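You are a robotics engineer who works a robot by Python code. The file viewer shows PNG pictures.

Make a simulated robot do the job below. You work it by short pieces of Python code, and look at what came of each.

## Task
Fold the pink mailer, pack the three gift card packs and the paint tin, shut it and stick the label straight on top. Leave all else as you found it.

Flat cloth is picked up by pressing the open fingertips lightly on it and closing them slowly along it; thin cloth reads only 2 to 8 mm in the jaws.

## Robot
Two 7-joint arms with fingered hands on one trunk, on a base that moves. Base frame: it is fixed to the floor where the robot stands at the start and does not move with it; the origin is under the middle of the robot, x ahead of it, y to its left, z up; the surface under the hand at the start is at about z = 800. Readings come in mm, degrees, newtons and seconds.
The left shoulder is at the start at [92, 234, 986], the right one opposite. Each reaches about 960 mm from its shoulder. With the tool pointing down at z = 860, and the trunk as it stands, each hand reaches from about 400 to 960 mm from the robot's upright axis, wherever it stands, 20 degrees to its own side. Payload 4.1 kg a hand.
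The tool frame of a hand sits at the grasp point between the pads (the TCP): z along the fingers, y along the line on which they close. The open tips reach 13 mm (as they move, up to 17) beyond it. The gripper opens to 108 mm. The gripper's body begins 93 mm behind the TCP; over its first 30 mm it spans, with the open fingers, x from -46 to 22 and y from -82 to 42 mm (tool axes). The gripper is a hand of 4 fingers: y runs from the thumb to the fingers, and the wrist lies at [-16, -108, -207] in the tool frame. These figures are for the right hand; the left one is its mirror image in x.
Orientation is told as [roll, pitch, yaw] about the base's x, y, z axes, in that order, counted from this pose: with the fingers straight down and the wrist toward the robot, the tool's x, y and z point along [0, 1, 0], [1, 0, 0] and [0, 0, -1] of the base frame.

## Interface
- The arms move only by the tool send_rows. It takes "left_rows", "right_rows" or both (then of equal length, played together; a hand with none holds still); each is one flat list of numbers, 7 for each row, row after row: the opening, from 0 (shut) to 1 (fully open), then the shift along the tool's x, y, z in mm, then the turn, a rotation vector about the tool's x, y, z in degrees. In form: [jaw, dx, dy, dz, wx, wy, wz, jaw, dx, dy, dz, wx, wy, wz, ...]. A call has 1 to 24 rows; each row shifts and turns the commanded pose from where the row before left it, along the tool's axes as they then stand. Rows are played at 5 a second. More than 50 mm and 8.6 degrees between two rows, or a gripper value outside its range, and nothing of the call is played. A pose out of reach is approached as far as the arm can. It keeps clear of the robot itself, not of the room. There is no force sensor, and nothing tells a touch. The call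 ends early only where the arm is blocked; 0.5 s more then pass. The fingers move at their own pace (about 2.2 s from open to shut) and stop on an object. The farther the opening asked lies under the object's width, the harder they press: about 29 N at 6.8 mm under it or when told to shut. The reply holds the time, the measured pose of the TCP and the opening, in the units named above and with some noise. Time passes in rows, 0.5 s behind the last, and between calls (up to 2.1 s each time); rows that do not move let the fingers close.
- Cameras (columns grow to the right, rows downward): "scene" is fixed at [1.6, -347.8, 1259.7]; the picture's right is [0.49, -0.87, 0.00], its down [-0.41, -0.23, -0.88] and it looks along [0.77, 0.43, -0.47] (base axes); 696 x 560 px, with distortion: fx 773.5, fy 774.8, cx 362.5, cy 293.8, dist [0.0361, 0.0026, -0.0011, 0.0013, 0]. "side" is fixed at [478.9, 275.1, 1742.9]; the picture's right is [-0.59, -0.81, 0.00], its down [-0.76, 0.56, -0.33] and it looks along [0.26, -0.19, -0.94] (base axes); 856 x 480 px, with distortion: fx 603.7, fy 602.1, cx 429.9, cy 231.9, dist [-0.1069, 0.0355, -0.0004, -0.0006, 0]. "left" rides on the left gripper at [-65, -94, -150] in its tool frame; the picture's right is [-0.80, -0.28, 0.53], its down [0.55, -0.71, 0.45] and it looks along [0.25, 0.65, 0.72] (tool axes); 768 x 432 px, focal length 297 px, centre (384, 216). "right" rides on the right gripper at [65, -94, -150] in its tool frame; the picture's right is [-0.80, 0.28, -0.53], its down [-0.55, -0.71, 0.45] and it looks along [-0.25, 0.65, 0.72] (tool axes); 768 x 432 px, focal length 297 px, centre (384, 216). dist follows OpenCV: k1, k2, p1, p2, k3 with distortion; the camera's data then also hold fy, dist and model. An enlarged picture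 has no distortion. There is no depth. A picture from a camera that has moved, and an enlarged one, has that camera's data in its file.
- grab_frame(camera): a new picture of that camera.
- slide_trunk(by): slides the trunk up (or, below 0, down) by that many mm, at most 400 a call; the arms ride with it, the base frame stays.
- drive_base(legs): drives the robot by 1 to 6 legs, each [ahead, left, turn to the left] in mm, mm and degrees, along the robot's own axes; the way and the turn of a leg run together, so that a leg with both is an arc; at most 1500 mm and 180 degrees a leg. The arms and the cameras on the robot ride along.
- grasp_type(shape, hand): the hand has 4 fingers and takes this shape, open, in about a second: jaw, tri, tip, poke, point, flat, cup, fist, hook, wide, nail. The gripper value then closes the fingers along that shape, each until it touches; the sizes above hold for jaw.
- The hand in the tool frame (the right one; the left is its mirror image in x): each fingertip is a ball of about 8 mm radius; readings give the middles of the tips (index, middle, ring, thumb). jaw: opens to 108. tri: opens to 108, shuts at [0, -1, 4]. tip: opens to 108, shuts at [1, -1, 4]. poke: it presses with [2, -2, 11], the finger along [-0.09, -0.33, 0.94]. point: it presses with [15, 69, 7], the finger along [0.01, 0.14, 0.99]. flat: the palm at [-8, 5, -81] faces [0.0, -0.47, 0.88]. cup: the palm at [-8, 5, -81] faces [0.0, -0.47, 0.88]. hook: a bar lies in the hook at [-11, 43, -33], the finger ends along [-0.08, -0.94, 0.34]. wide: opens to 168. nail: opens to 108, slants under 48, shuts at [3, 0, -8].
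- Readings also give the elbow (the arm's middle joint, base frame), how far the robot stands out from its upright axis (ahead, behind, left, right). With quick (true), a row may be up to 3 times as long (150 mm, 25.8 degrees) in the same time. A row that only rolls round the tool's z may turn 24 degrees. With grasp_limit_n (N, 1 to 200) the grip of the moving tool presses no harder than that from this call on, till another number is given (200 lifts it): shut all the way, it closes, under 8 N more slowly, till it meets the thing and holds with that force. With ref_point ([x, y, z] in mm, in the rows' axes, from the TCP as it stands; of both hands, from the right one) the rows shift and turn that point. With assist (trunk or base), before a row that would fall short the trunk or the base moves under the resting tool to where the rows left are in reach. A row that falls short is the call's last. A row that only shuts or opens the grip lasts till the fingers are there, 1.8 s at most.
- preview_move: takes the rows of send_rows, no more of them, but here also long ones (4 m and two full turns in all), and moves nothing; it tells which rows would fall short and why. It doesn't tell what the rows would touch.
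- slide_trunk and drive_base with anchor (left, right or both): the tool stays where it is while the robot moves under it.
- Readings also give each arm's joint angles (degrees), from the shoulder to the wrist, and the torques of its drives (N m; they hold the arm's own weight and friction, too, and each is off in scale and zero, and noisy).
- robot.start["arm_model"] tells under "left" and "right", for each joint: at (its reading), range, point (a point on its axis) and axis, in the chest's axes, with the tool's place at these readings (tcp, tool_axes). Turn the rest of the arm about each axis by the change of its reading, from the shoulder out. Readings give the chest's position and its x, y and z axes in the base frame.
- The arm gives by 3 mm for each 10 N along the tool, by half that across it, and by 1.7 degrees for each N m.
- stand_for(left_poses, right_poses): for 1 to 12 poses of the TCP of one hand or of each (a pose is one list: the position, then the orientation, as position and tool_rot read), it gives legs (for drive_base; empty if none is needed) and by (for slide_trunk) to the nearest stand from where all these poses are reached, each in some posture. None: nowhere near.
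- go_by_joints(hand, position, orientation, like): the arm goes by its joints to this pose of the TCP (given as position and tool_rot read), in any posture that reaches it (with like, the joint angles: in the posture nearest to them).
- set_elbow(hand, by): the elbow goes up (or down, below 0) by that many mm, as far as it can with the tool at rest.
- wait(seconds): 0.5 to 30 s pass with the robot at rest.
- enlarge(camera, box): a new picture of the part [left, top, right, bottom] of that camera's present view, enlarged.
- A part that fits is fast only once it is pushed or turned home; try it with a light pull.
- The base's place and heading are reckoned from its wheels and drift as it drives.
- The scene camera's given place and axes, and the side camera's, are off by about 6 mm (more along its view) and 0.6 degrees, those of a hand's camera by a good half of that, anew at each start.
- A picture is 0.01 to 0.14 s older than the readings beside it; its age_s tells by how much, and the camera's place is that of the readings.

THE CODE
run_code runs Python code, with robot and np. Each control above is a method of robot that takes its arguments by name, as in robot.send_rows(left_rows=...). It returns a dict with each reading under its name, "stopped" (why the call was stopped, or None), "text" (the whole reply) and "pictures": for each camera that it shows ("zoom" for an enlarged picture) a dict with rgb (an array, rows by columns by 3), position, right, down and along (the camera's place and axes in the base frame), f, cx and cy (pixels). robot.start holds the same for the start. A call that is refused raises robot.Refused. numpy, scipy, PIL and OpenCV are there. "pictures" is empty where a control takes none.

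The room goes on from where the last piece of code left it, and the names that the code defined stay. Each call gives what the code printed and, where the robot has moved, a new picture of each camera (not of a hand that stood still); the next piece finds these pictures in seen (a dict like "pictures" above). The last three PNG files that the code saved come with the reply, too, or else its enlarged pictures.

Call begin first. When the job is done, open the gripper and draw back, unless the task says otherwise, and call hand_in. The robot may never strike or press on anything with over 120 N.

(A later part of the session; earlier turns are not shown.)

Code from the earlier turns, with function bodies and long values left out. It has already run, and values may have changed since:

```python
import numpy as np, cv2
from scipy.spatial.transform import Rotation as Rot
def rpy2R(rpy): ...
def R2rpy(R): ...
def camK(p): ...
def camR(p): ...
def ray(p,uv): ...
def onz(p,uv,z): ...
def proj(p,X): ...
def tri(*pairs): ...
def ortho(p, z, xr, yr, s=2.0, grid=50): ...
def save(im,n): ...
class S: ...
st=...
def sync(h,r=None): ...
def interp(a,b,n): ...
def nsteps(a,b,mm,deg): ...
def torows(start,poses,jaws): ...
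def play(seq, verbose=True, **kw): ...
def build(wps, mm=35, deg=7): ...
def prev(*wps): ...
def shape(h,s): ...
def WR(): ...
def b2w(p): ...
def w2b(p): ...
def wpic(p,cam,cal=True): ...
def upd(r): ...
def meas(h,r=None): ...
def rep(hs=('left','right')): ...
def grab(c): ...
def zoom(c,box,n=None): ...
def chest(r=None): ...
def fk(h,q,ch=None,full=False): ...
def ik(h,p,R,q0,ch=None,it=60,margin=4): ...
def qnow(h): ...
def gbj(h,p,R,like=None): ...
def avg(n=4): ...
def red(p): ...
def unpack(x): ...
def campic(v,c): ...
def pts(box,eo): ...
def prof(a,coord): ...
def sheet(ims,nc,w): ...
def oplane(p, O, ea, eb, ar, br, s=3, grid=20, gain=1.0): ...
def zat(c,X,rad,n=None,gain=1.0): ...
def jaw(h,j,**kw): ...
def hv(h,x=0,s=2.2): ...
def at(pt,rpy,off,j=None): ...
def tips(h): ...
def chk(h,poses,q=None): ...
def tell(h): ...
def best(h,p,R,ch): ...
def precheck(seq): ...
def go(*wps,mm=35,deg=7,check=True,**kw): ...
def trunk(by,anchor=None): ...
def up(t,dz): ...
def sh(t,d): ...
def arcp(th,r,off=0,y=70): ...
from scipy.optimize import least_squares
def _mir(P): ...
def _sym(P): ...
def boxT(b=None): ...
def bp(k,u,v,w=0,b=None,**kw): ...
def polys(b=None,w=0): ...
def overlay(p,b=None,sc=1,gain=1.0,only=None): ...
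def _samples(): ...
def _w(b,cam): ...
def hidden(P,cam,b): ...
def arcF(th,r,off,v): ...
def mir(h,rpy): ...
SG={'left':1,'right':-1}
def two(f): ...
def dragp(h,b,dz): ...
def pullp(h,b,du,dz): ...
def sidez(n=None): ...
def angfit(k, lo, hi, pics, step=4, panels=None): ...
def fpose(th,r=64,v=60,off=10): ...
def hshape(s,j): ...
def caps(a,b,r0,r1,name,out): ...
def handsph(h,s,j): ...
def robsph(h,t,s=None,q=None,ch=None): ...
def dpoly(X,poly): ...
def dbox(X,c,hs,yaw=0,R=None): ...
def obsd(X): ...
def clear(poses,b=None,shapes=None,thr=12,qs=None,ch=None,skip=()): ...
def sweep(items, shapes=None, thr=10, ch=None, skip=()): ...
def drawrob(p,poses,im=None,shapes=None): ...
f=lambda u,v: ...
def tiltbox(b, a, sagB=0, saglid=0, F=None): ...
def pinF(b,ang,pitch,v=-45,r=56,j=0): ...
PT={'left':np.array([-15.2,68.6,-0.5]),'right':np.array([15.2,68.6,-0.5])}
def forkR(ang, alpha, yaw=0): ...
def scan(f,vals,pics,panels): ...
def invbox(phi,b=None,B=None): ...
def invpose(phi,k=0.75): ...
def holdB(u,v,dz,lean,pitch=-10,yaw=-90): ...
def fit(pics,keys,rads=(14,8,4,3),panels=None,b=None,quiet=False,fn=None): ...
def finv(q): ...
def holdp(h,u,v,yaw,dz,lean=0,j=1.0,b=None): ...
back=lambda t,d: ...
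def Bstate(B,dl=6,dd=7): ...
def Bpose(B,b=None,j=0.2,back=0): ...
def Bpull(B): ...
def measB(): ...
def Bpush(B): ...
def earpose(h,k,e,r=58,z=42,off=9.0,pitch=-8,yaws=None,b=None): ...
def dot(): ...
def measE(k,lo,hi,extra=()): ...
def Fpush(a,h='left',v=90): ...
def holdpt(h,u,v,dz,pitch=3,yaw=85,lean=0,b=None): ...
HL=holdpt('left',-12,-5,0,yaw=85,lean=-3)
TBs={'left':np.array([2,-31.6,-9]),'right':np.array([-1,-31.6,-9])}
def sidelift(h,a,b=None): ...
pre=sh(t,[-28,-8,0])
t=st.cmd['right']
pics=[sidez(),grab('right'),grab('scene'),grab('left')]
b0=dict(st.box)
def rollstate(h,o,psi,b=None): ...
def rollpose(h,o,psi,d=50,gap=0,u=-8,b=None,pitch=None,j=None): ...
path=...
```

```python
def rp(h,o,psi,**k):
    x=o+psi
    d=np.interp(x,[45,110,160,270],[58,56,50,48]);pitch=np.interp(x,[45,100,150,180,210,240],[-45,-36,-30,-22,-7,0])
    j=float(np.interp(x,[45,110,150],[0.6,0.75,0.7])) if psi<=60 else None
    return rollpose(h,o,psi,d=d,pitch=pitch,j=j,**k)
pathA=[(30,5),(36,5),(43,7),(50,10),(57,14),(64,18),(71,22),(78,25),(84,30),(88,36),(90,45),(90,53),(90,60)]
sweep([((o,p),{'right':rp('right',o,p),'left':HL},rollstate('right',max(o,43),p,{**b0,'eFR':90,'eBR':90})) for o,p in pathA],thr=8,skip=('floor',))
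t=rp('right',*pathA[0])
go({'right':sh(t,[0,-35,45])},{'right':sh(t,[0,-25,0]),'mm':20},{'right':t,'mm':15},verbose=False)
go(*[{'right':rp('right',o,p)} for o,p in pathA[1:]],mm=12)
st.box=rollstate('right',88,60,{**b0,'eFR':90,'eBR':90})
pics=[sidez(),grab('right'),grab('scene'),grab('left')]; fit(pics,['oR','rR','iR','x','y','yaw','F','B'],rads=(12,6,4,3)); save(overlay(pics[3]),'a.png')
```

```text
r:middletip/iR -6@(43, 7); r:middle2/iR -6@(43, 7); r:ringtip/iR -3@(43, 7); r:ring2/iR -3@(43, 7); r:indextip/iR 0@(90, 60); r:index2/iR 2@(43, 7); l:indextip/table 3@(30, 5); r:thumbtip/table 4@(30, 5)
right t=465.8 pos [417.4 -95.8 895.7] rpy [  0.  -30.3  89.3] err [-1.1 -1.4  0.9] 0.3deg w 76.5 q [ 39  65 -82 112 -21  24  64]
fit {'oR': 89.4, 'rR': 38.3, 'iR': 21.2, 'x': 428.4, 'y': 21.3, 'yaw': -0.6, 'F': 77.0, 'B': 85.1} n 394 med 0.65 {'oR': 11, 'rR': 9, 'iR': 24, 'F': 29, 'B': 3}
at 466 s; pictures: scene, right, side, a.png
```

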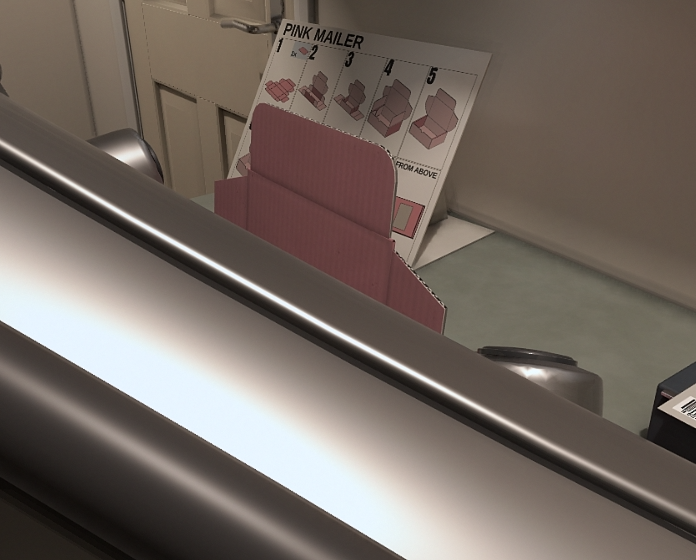

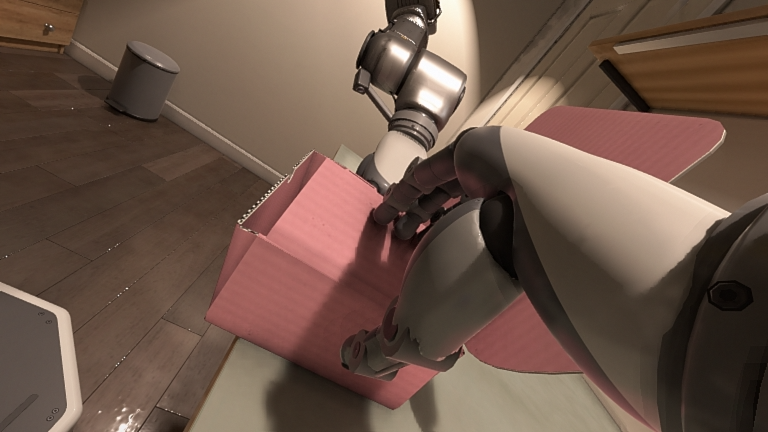

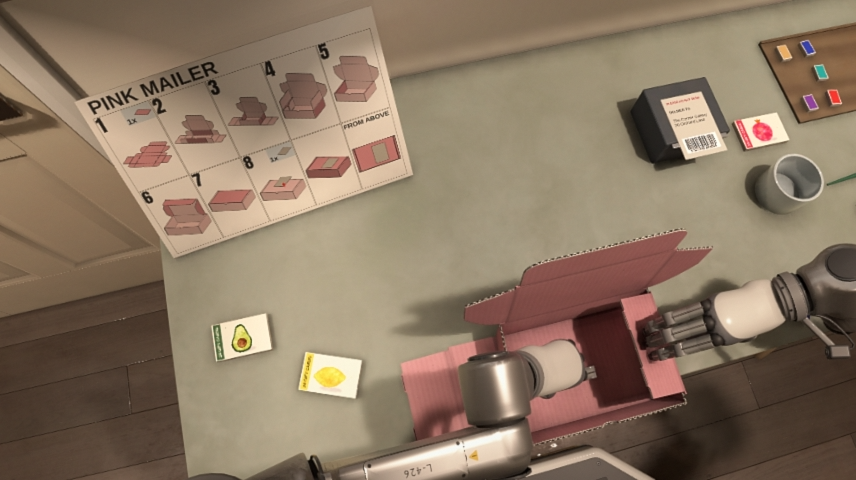

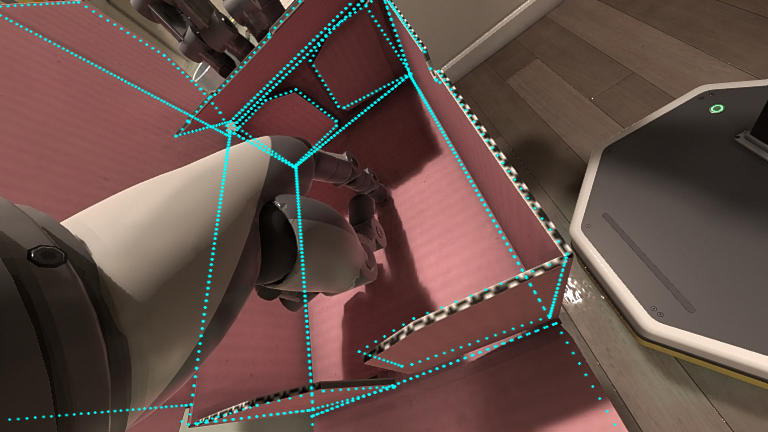

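```python
b0.update(x=st.box['x'],y=st.box['y'],yaw=st.box['yaw'])
go(*[{'right':rp('right',90,p,gap=0.5)} for p in range(66,127,6)],mm=12)
st.box=rollstate('right',90,126,{**b0,'eFR':90,'eBR':90,'F':82})
pics=[sidez(),grab('right'),grab('left')]; fit(pics,['oR','rR','iR','x','y','yaw','F','B'],rads=(12,6,4,3)); save(overlay(pics[2],gain=1.4),'a.png'); tell('right')
zat('right',bp('floor',-70,-115,65),40,'b.png',1.3)
```

```text
right t=468.5 pos [419.9 -76.1 858.1] rpy [-0.2 -5.8 89.4] err [0.5 0.4 1.4] 0.3deg w 47.3 q [  76   55 -122  114  -29    1   88]
fit {'oR': 89.1, 'rR': 46.1, 'iR': 157.8, 'x': 427.9, 'y': 22.6, 'yaw': -0.6, 'F': 80.5, 'B': 84.9} n 334 med 0.60 {'oR': 9, 'rR': 15, 'iR': 11, 'F': 62, 'B': 6}
right err [0.5 0.4 1.4] tips tool [[8.0, 31.1, 4.1], [-9.9, 32.4, 4.0], [-27.2, 31.2, -0.5], [-3.2, -33.4, 3.7]] 
    W [[412.2, -44.7, 857.1], [430.1, -43.6, 857.4], [447.4, -45.4, 861.8], [422.7, -109.0, 851.1]]
at 468 s; pictures: scene, right, side, a.png, b.png
```

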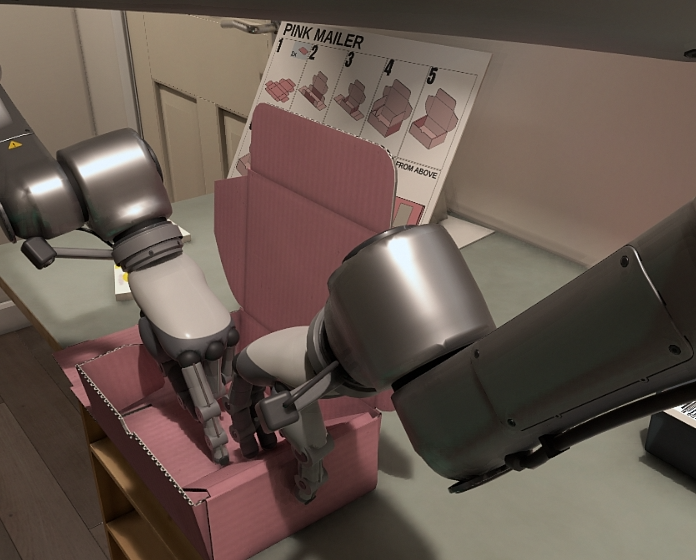

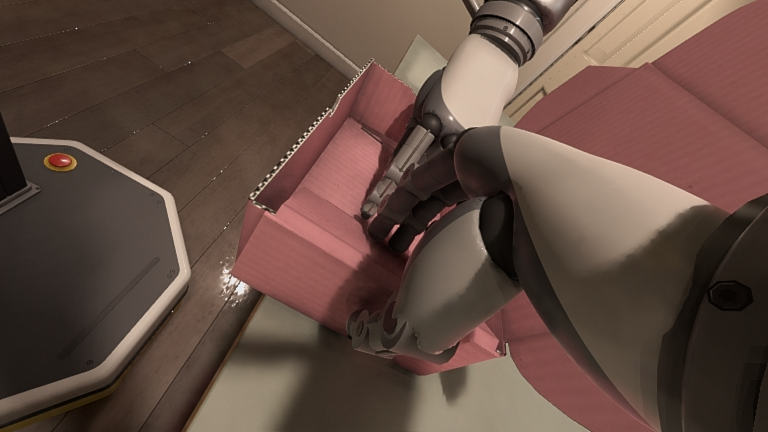

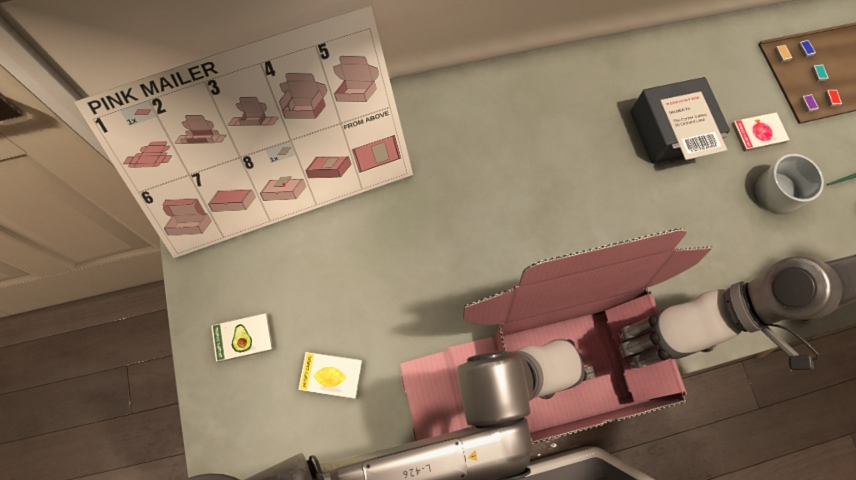

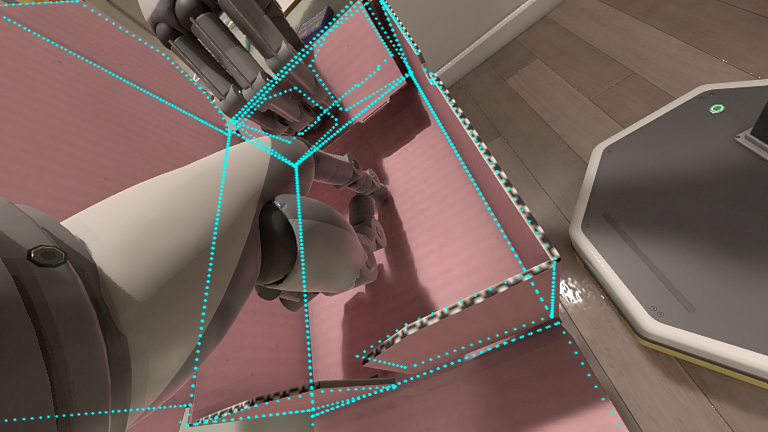

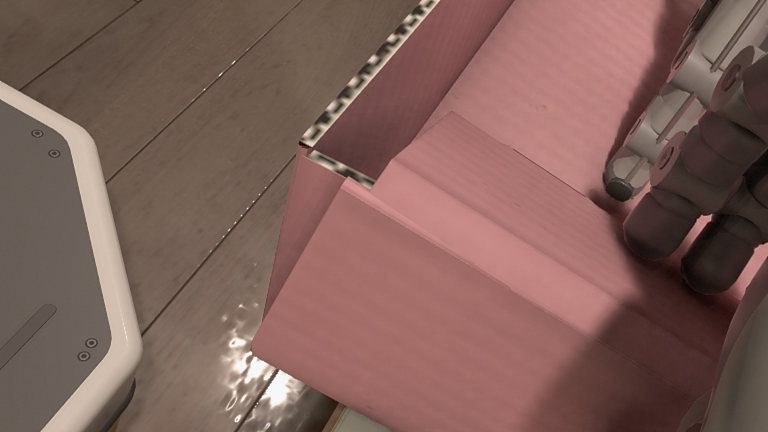

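```python
go(*[{'right':rp('right',90,p,gap=0.5)} for p in range(131,167,5)],mm=12); tell('right')
st.box=rollstate('right',90,166,{**b0,'eFR':90,'eBR':90,'F':82})
zat('left',bp('floor',-20,-105,25),60,'a.png',1.5)
zat('right',bp('floor',-70,-115,65),40,'b.png',1.3)
```

```text
right t=470.6 pos [419.8 -84.1 839.2] rpy [-0.4 -0.6 89.5] err [0.6 3.9 5.3] 0.7deg w 36.2 q [  80   51 -128  113  -28   -2   90]
right err [0.6 3.9 5.3] tips tool [[9.4, 25.8, 4.1], [-8.5, 26.6, 4.2], [-27.2, 24.1, 0.2], [-0.7, -22.9, 1.7]] 
    W [[410.7, -58.2, 835.3], [428.6, -57.6, 835.3], [447.2, -60.3, 839.4], [420.3, -107.0, 837.3]]
at 471 s; pictures: scene, right, side, a.png, b.png
```

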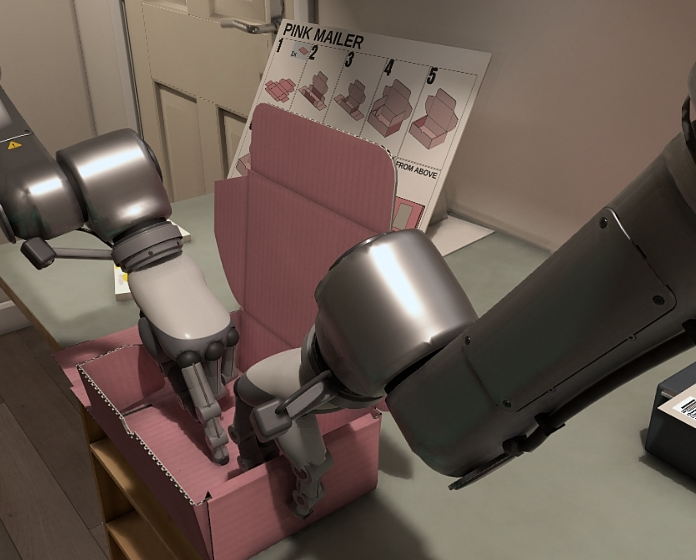

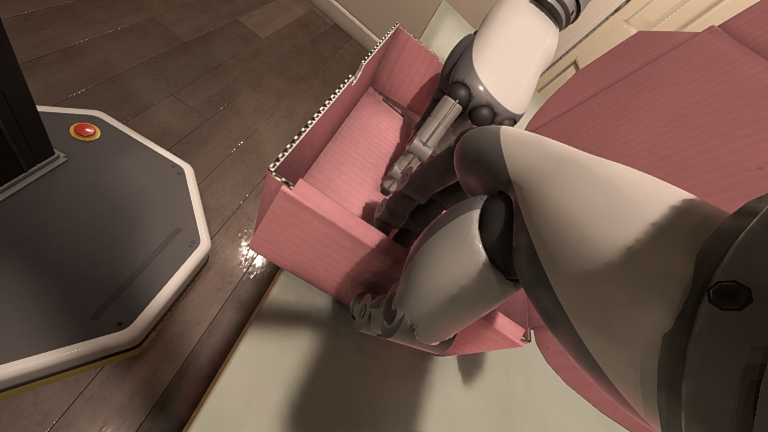

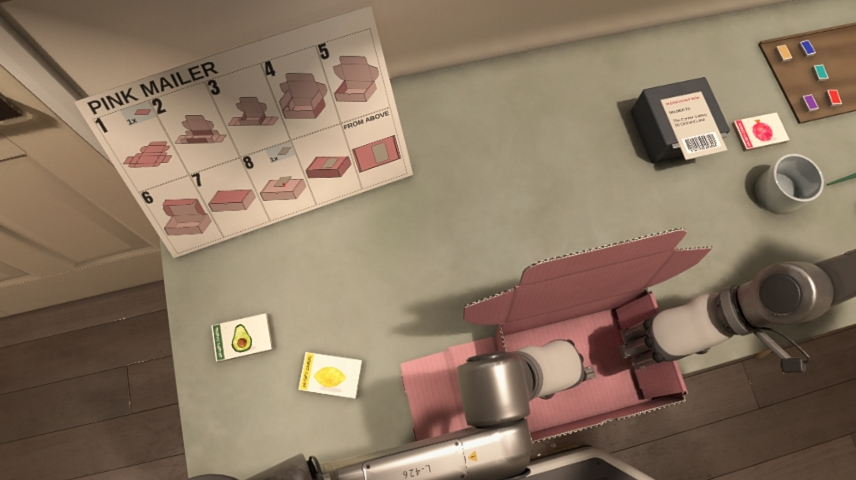

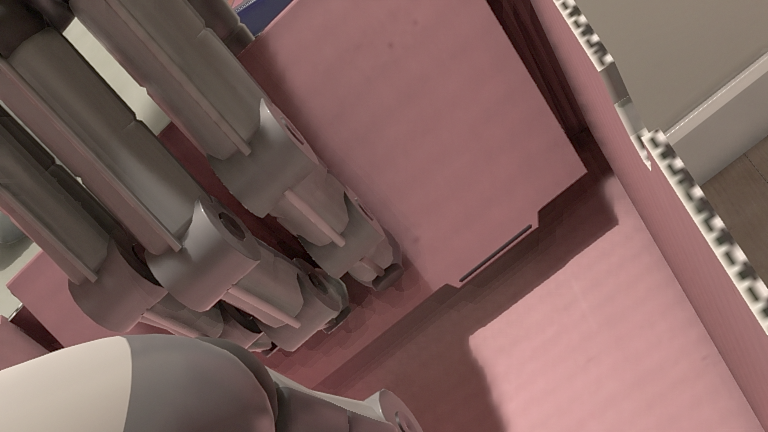

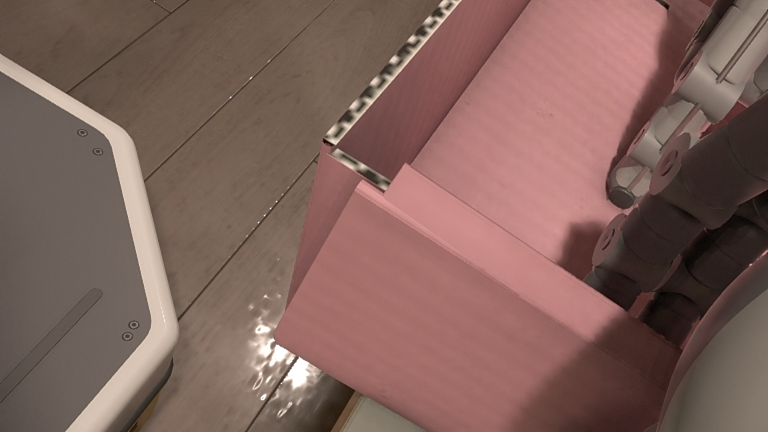

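```python
zl=zat('left',bp('floor',-20,-105,25),60); zr=zat('right',bp('floor',-70,-115,65),40)
def fitpts(obs,keys,b=None):
    b=dict(b or st.box);x0=np.array([b[k] for k in keys])
    def res(x):
        bb={**b,**dict(zip(keys,x))}
        return np.concatenate([(proj(p,bp(k,*uvw,b=bb))[0]-np.array(px))*np.linalg.norm(bp(k,*uvw,b=bb)-p['position'])/p['f'] for p,k,uvw,px in obs]+[(x-x0)/100])
    s=least_squares(res,x0);b.update(dict(zip(keys,map(float,s.x))));print({k:round(b[k],1) for k in keys},'res mm',s.fun[:-len(keys)].round(1));st.box=b
fitpts([(zl,'iR',(-70.8,-269.4,-1.35),(587,172)),(zl,'iR',(-53,-272.3,-1.35),(538,225)),(zl,'iR',(-28,-272.3,-1.35),(460,287)),
 (zr,'iR',(-73.6,-198.6,-1.35),(407,164)),(zr,'oR',(-77.7,-191.3,-1.35),(362,183)),(zr,'oR',(-77.7,-118.2,-1.35),(275,343)),(zr,'F',(-149.1,-115,-1.35),(324,143))],['oR','rR','iR','F'])
save(overlay(zl,gain=1.5),'a.png');save(overlay(zr,gain=1.3),'b.png')
zs_=zat('scene',bp('floor',-60,-115,50),45,'c.png',1.6)
```

```text
{'oR': 90.8, 'rR': 68.1, 'iR': 91.6, 'F': 84.0} res mm [-0.6  0.8 -0.6  0.6  0.9 -0.8 -0.6 -1.9 -1.9  0.1 -3.8  0.  -0.5  0.9]
at 472 s; pictures: a.png, b.png, c.png
```

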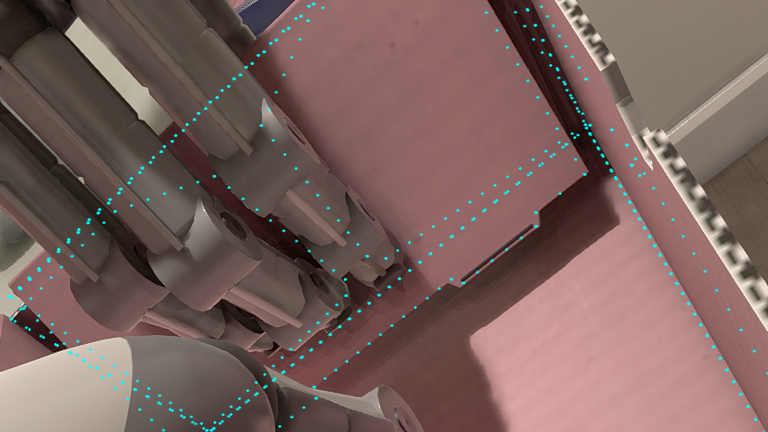

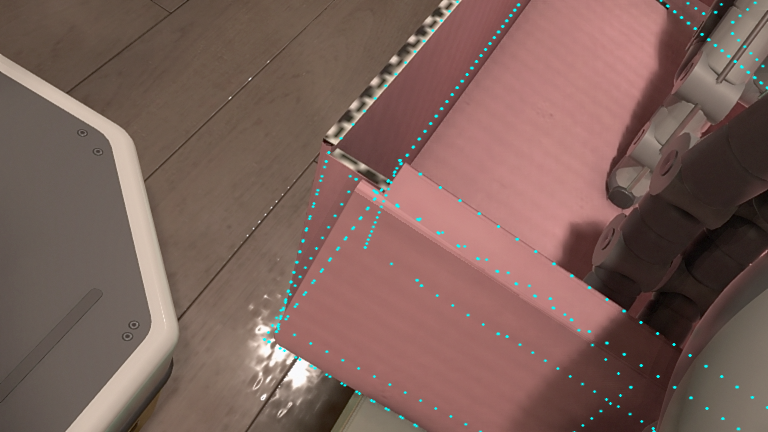

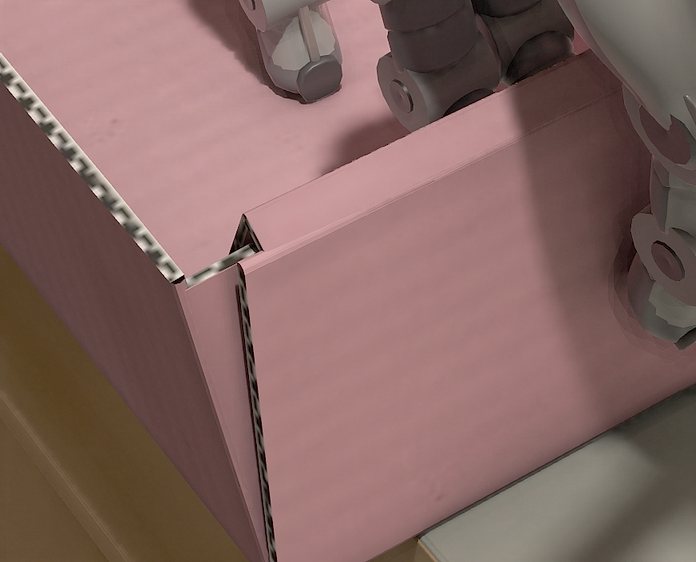

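```python
go({'right':sh(st.cmd['right'],[0,3,4])},mm=3); tell('right')
b0={**st.box,'F':81}
def Fpush(a,h='left',v=40,r=60,yaw=88,pitch=-20): return at(bp('F',-76.5-r,v*SG[h],-9,b=b0,F=a),[0,pitch,b0['yaw']-yaw*SG[h]],PT[h])
wa=holdpt('left',-15,0,45,pitch=0,b=b0); wb=holdpt('left',-25,30,90,pitch=-12,yaw=88,b=b0); wc=at(bp('floor',-112,45,97),[0,-20,-88],PT['left'])
its=[wa,wb,wc,Fpush(64),Fpush(80),Fpush(91)]
seq=build([{'left':t} for t in its],mm=12)
sweep([(i,{'left':c[:2],'right':st.cmd['right']},b0) for i,c in enumerate(seq['left'])],thr=6,skip=('floor','oR','iR','rR','eFR','eBR'))
print(precheck(seq))
```

```text
right t=472.4 pos [420.8 -84.9 839.1] rpy [-0.2 -0.3 89.4] err [1.5 0.2 1.2] 0.4deg w 35.5 q [  81   51 -129  114  -28   -2   90]
right err [1.5 0.2 1.2] tips tool [[9.4, 25.8, 4.1], [-8.5, 26.6, 4.2], [-27.2, 24.1, 0.2], [-0.7, -22.9, 1.7]] 
    W [[411.7, -59.0, 835.1], [429.6, -58.4, 835.1], [448.2, -61.1, 839.1], [421.2, -107.8, 837.3]]
l:middle2/F -11@19; l:middle1/F -11@19; l:middletip/eFL -9@22; l:middle2/eFL -9@22; l:ring2/eFL -8@18; l:ringtip/eFL -8@22; l:middletip/F -8@19; l:indextip/F -7@22; l:thumb2/F -7@21; l:thumb2/eFL -6@22; l:index2/F -6@22; l:thumbtip/F -6@21; l:thumbtip/eFL 2@22; l:ring2/F 5@19; l:ringtip/F 5@19
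True
at 472 s; pictures: scene, side
```

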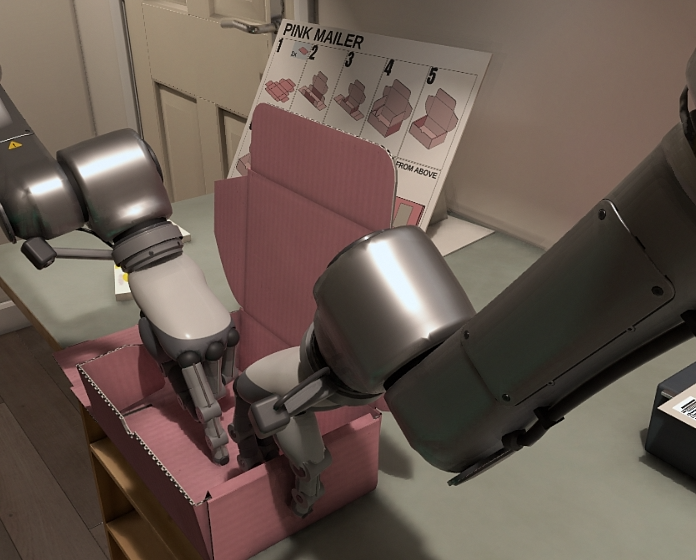

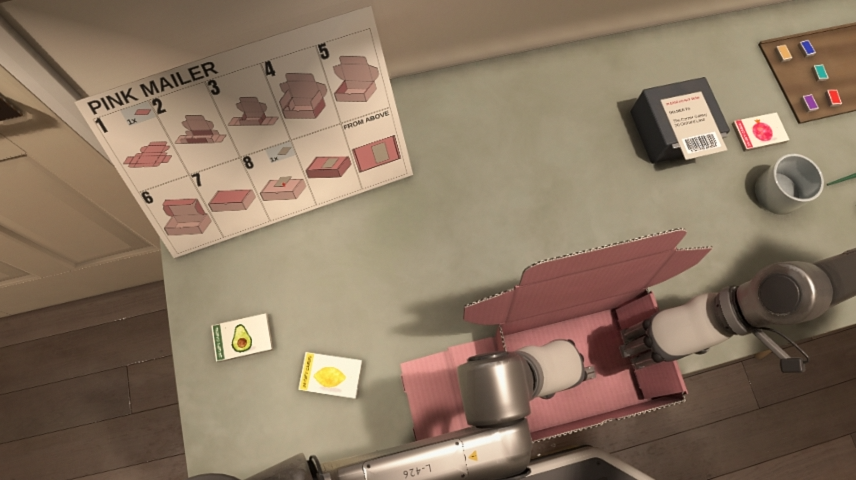

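```python
def Fpush(a,h='left',v=25,r=64,yaw=84,pitch=-3): return at(bp('F',-76.5-r,v*SG[h],-9,b=b0,F=a),[0,pitch,b0['yaw']-yaw*SG[h]],PT[h])
wa=holdpt('left',-15,0,45,pitch=0,b=b0); wb=holdpt('left',-25,25,80,pitch=-3,yaw=86,b=b0); wc=at(bp('floor',-105,25,88),[0,-3,-86],PT['left'])
its=[wa,wb,wc,Fpush(70),Fpush(80),Fpush(91)]
seq=build([{'left':t} for t in its],mm=12)
sweep([(i,{'left':c[:2],'right':st.cmd['right']},{**b0,'F':81 if i<len(seq['left'])-2 else 91}) for i,c in enumerate(seq['left'])],thr=6,skip=('floor','oR','iR','rR','eFR','eBR'))
ok=precheck(seq);print(ok)
if ok:
    go(*[{'left':t} for t in its[:4]],mm=20,verbose=False)
    go(*[{'left':Fpush(a)} for a in (76,80,83,86,88,90)]); upd(robot.wait(seconds=1)); tell('right'); tell('left'); print(st.last['right_gripper_width'])
    zat('right',bp('floor',-70,-115,65),40,'b.png',1.3); zat('scene',bp('floor',-30,-100,50),80,'c.png',1.6)
```

```text
l:indextip/F -1@18; l:index2/F -1@18; l:middletip/F 3@17; l:middle2/F 3@17; l:middle1/F 4@17
True
left t=477.9 pos [350.9 116.4 860.9] rpy [  0.3  -2.7 -85. ] err [-0.9 -0.4 -0.4] 0.6deg w 103.6 q [ 50  65 -98 139  30 -31  18]
right err [ 1.5 -0.2 -0.5] tips tool [[7.8, 20.8, 3.4], [-10.1, 20.8, 3.4], [-27.0, 18.5, -1.1], [-1.5, -19.5, 2.2]] 
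    W [[413.2, -64.4, 834.0], [431.1, -64.6, 834.1], [447.9, -67.1, 838.7], [422.0, -104.8, 835.1]]
left err [-0.9 -0.4 -0.2] tips tool [[-15.6, 66.7, 0.2], [10.7, -8.5, -61.3], [27.7, -11.9, -67.7], [-10.3, 35.2, -29.1]] 
    W [[341.2, 48.7, 864.0], [360.3, 128.7, 922.0], [376.9, 133.8, 928.3], [343.5, 81.8, 891.8]]
26.3
at 479 s; pictures: scene, right, left, side, b.png, c.png
```

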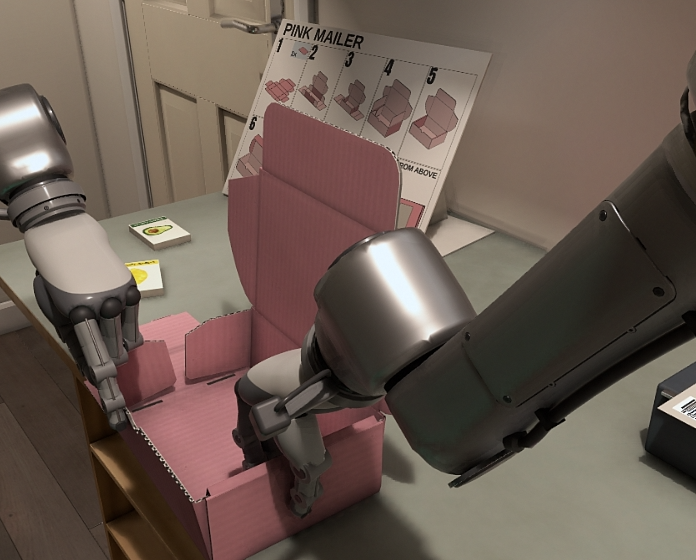

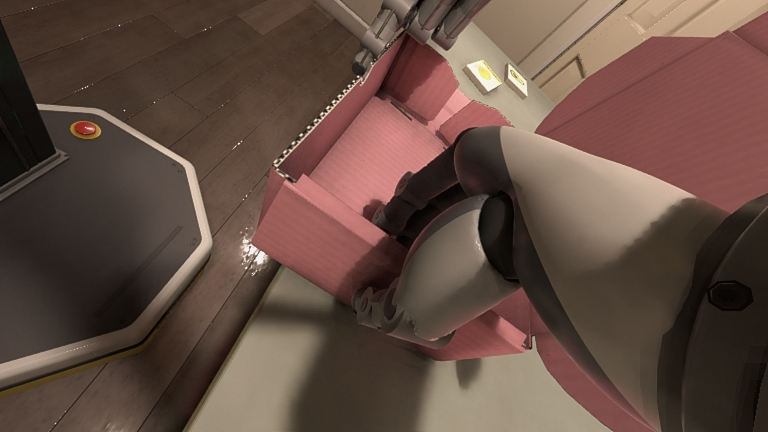

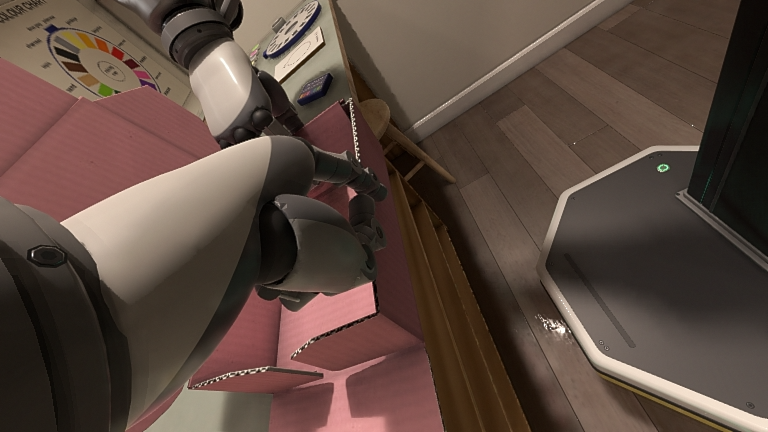

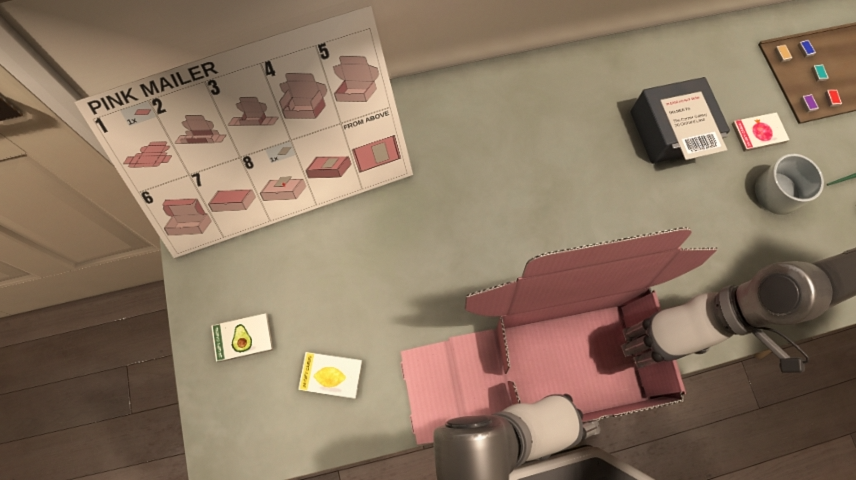

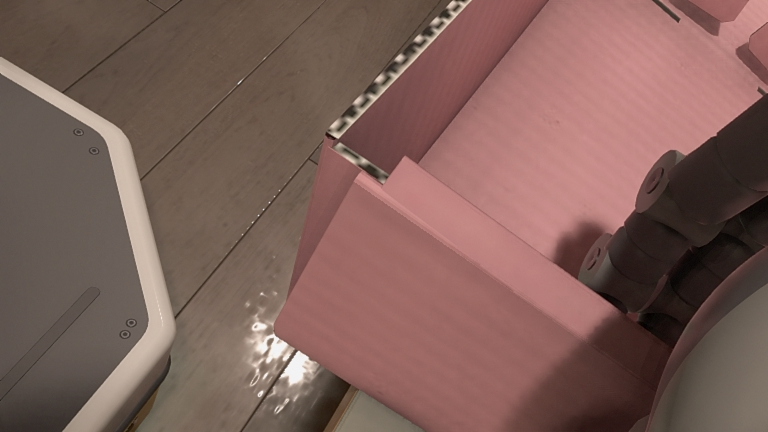

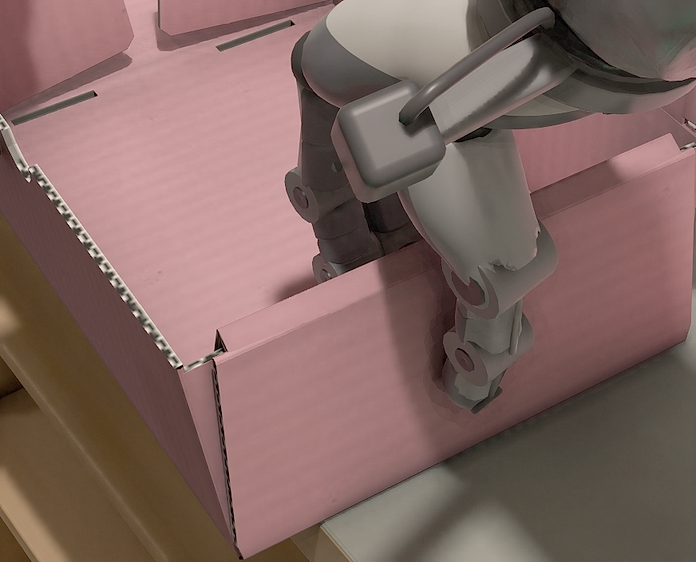

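```python
st.box.update(rR=75,iR=93,F=84)
pics=[sidez(),grab('right'),grab('scene'),grab('left')]; fit(pics,['x','y','yaw','F','B','oR'],rads=(12,6,4,3)); save(overlay(pics[2],gain=1.3),'a.png')
```

```text
fit {'x': 434.0, 'y': 20.8, 'yaw': -3.3, 'F': 81.5, 'B': 85.3, 'oR': 88.1} n 480 med 0.69 {'F': 36, 'B': 19, 'oR': 56}
at 479 s; pictures: a.png
```

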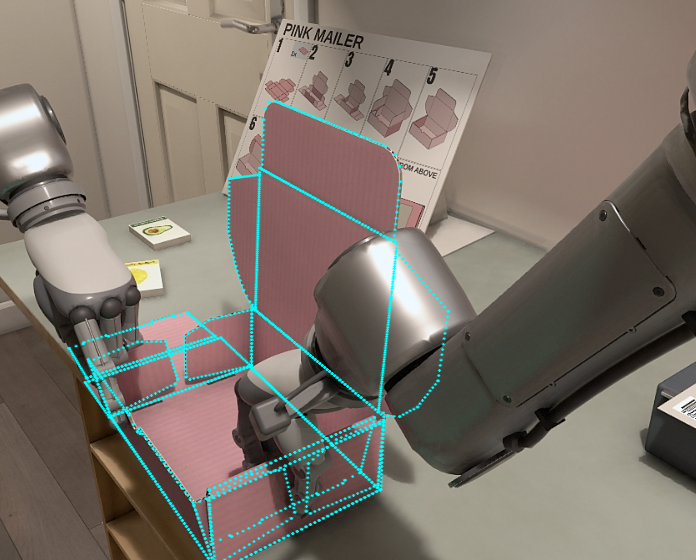

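```python
b0=dict(st.box)
go({'left':Fpush(70)},verbose=False)
fit([sidez(),grab('right'),grab('scene')],['x','y','yaw','F'],rads=(8,4,3)); b0=dict(st.box)
sweep([(0,{'left':Fpush(90,v=-85),'right':st.cmd['right']},{**b0,'F':90})],thr=6,skip=('floor','oR','iR','rR','eFR','eBR'))
go({'left':Fpush(70,v=-85)},mm=20,verbose=False)
go(*[{'left':Fpush(a,v=-85)} for a in (76,80,83,86,88,90,91)])
fit([sidez(),grab('right'),grab('scene')],['x','y','yaw','F','oR'],rads=(8,4,3)); tell('right')
zat('right',bp('floor',-70,-115,65),40,'b.png',1.3)
```

```text
fit {'x': 433.1, 'y': 21.0, 'yaw': -3.1, 'F': 81.7} n 429 med 0.57 {'F': 35}
l:indextip/F -1@0; l:index2/F 0@0; LR:ring1/index1 21@0
left t=483.4 pos [352.3   8.5 860.9] rpy [  0.1  -2.8 -87.7] err [-3.7 -1.3 -0.6] 0.7deg w 0.0 q [ 53  48 -94 136  31 -42  24]
fit {'x': 436.2, 'y': 20.7, 'yaw': -2.4, 'F': 81.6, 'oR': 87.9} n 373 med 1.06 {'F': 22, 'oR': 42}
right err [ 3.1 -0.9  0.8] tips tool [[8.8, 18.8, 4.1], [-8.7, 19.3, 3.9], [-28.7, 18.1, 0.1], [-1.7, -18.9, 2.6]] 
    W [[413.9, -67.1, 834.6], [431.4, -66.9, 834.9], [451.3, -68.4, 838.8], [423.7, -104.9, 836.1]]
at 483 s; pictures: scene, left, side, b.png
```

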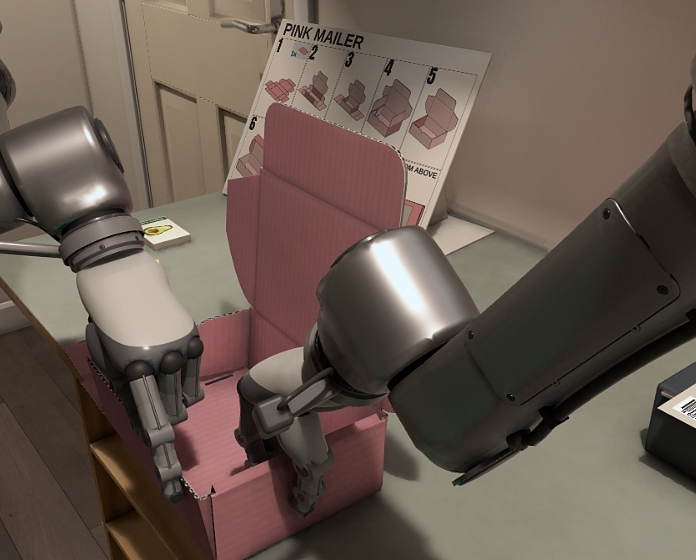

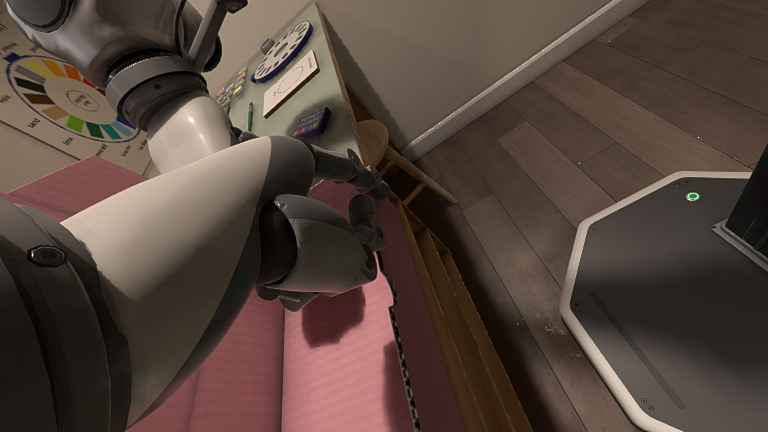

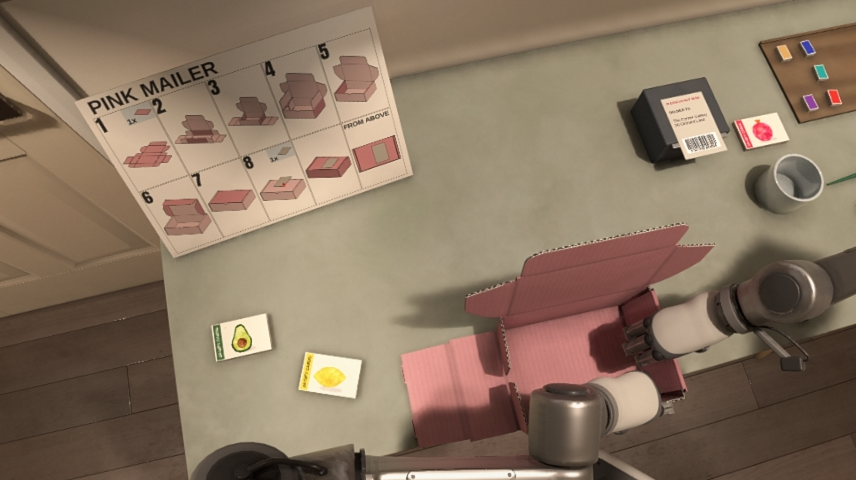

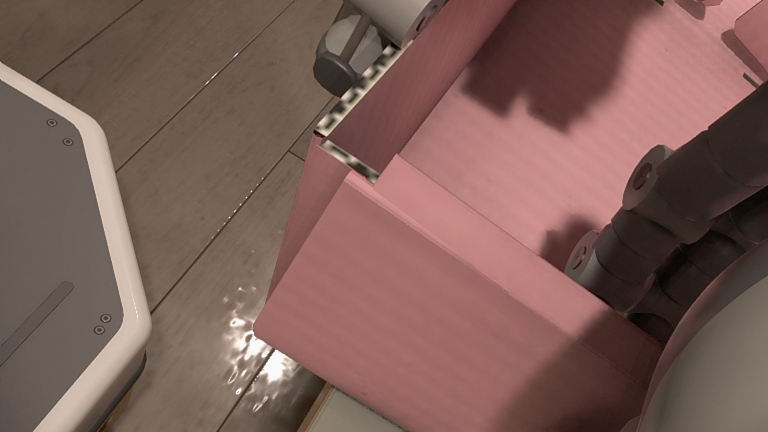

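```python
go({'left':Fpush(76,v=-85)},mm=4,verbose=False)
fit([sidez(),grab('right'),grab('scene')],['x','y','yaw','F','oR'],rads=(8,4,3)); b0=dict(st.box)
t=st.cmd['right']; tgt=rp('right',90,150,gap=0.5)
go({'right':(t[0]+[0,7,0],t[1],0.42)},n=3) if 0 else go({'right':(t[0]+[0,8,0],t[1],0.42),'n':4})
go(*[{'right':rp('right',90,p,gap=1)} for p in (138,132,126,120)],mm=6)
fit([sidez(),grab('right'),grab('scene')],['x','y','yaw','F','oR'],rads=(8,4,3)); b0=dict(st.box)
go(*[{'left':Fpush(a,v=-85)} for a in (76,80,83,86,88,90,91)])
fit([sidez(),grab('right'),grab('scene')],['x','y','yaw','F','oR'],rads=(8,4,3)); tell('right')
zat('right',bp('floor',-70,-115,65),40,'b.png',1.3)
```

```text
fit {'x': 433.2, 'y': 20.6, 'yaw': -3.0, 'F': 83.2, 'oR': 88.6} n 386 med 0.73 {'F': 9, 'oR': 34}
right t=486.9 pos [418.4 -79.4 837.6] rpy [-0.1 -0.1 89.4] err [-0.8 -2.3 -0.3] 0.1deg w 44.2 q [  82   50 -130  114  -27   -3   91]
right t=489.2 pos [419.9 -77.7 861.6] rpy [ 0.  -7.1 87. ] err [-0.1 -1.6  0.6] 0.1deg w 48.7 q [  75   57 -120  116  -29    0   88]
fit {'x': 433.8, 'y': 20.7, 'yaw': -2.2, 'F': 82.2, 'oR': 84.6} n 383 med 0.72 {'F': 16, 'oR': 56}
left t=490.8 pos [355.6   6.8 860.6] rpy [  0.1  -2.7 -86.4] err [-1.2 -1.5 -0.9] 0.4deg w 103.7 q [ 52  48 -94 136  30 -43  25]
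fit {'x': 437.9, 'y': 23.3, 'yaw': -1.7, 'F': 85.6, 'oR': 83.1} n 371 med 0.74 {'F': 14, 'oR': 59}
right err [-0.  -1.6  0.7] tips tool [[9.0, 32.5, 5.6], [-10.3, 33.2, 4.0], [-28.3, 32.7, -0.2], [-3.0, -31.6, 1.8]] 
    W [[412.7, -44.4, 860.2], [432.0, -44.9, 861.8], [449.9, -46.8, 865.9], [421.4, -109.0, 856.0]]
at 491 s; pictures: scene, right, left, side, b.png
```

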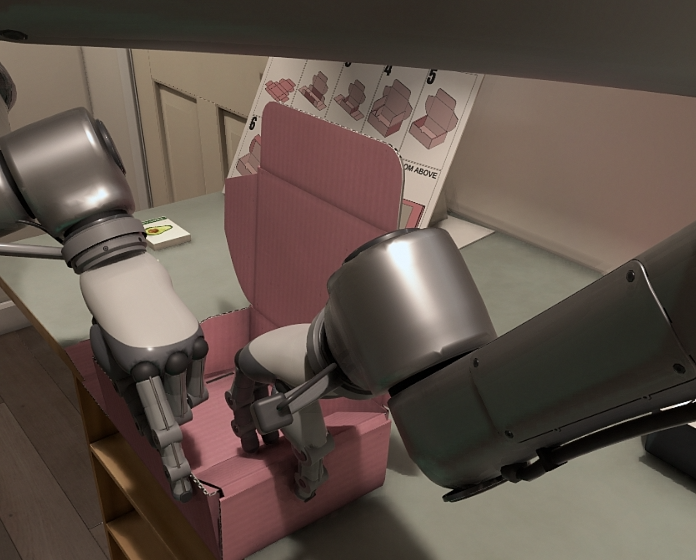

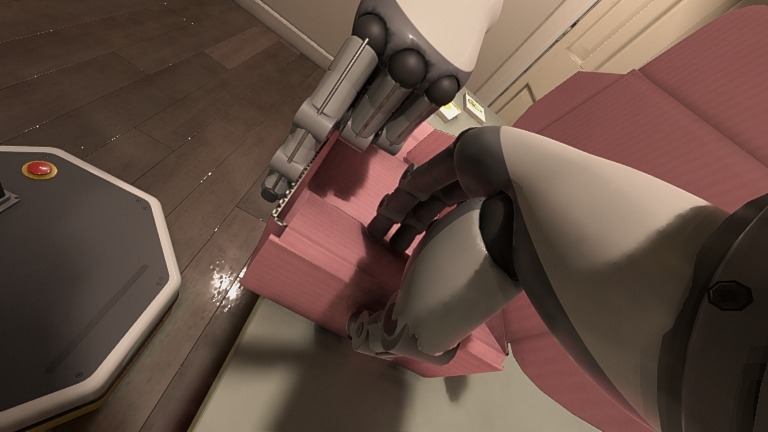

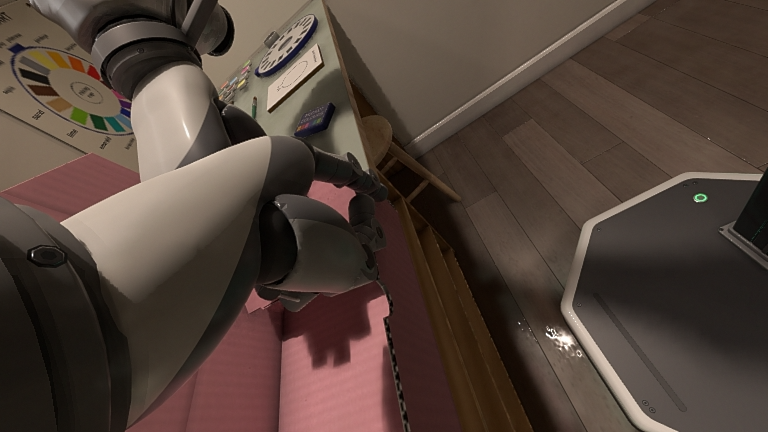

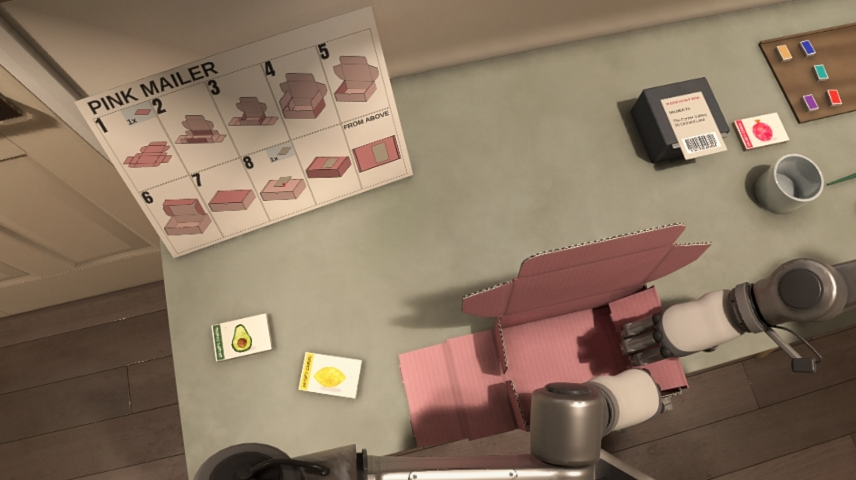

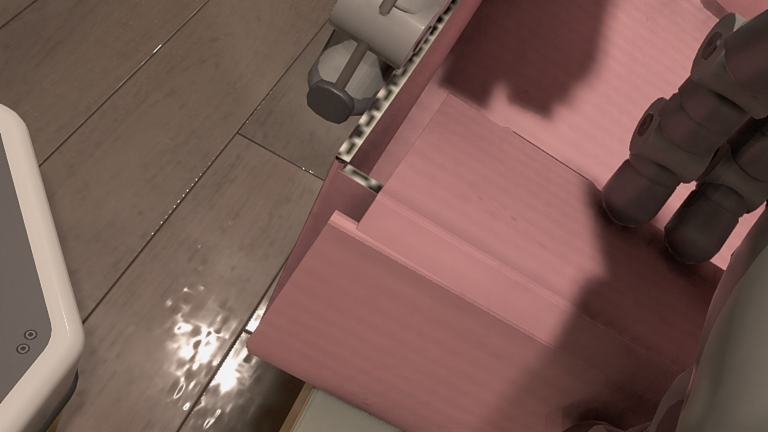

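```python
b0=dict(st.box)
def sq(h,sf,st_,z,pitch=0,u=-6,b=None,j=None):
    # fingers' centre at s=sf, thumb's at s=st_
    b=b or b0;jj=max(0,(st_-sf-16)/108) if j is None else j
    return at(bp('floor',u,SG[h]*(sf+st_)/2,z,b=b),[0,pitch,b['yaw']-SG[h]*90],[0,0,3.5],jj)
go({'right':rp('right',90,126,gap=0),'left':Fpush(87,v=-85),'n':2},{'right':rp('right',90,134,gap=0),'left':Fpush(89,v=-85),'n':2},{'right':rp('right',90,142,gap=0),'left':Fpush(90,v=-85),'n':2},{'right':sq('right',78,128,37,2),'n':3})
fit([sidez(),grab('right'),grab('scene')],['x','y','yaw','F','oR'],rads=(8,4,3)); b0=dict(st.box); tell('right')
go({'right':sq('right',88,128,35,4),'left':Fpush(89,v=-85),'n':4})
fit([sidez(),grab('right'),grab('scene')],['x','y','yaw','F','oR'],rads=(8,4,3)); b0=dict(st.box); tell('right')
zat('right',bp('floor',-70,-115,65),40,'b.png',1.3)
```

```text
left t=492.9 pos [360.2   9.  859.7] rpy [  0.4  -3.  -85.5] err [ 0.3 -1.3 -1.6] 0.4deg w 0.0 q [ 51  48 -93 135  30 -43  26]
right t=492.9 pos [428.3 -80.5 842.1] rpy [-0.2  1.9 88.2] err [-0.6 -1.2  0.2] 0.3deg w 33.3 q [  86   49 -132  114  -25   -4   92]
fit {'x': 441.2, 'y': 26.6, 'yaw': -0.7, 'F': 86.0, 'oR': 86.6} n 391 med 1.15 {'F': 15, 'oR': 54}
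right err [-0.6 -1.2  0.2] tips tool [[8.3, 22.0, 2.7], [-10.0, 24.0, 3.6], [-28.0, 22.1, 0.0], [-1.3, -19.7, 2.0]] 
    W [[420.7, -58.4, 838.6], [439.0, -57.0, 837.7], [457.0, -59.3, 841.5], [429.0, -100.3, 840.8]]
left t=494.3 pos [362.9  12.  859.9] rpy [  0.2  -2.9 -84.4] err [ 0.5 -0.3 -1.2] 0.4deg w 103.7 q [ 51  48 -93 135  30 -43  26]
right t=494.3 pos [434.3 -81.9 839.6] rpy [-0.2  3.7 89.4] err [ 0.4 -0.8 -0.3] 0.4deg w 25.1 q [  87   47 -134  113  -24   -3   92]
fit {'x': 443.9, 'y': 30.6, 'yaw': -0.8, 'F': 87.4, 'oR': 87.6} n 382 med 1.00 {'F': 13, 'oR': 33}
right err [ 0.4 -0.8 -0.3] tips tool [[8.0, 17.9, 3.6], [-9.6, 19.6, 4.2], [-28.0, 17.0, -1.2], [-0.7, -14.8, 1.8]] 
    W [[426.5, -64.2, 834.8], [444.1, -62.7, 834.2], [462.5, -65.1, 839.8], [434.9, -96.8, 838.8]]
at 495 s; pictures: scene, right, left, side, b.png
```

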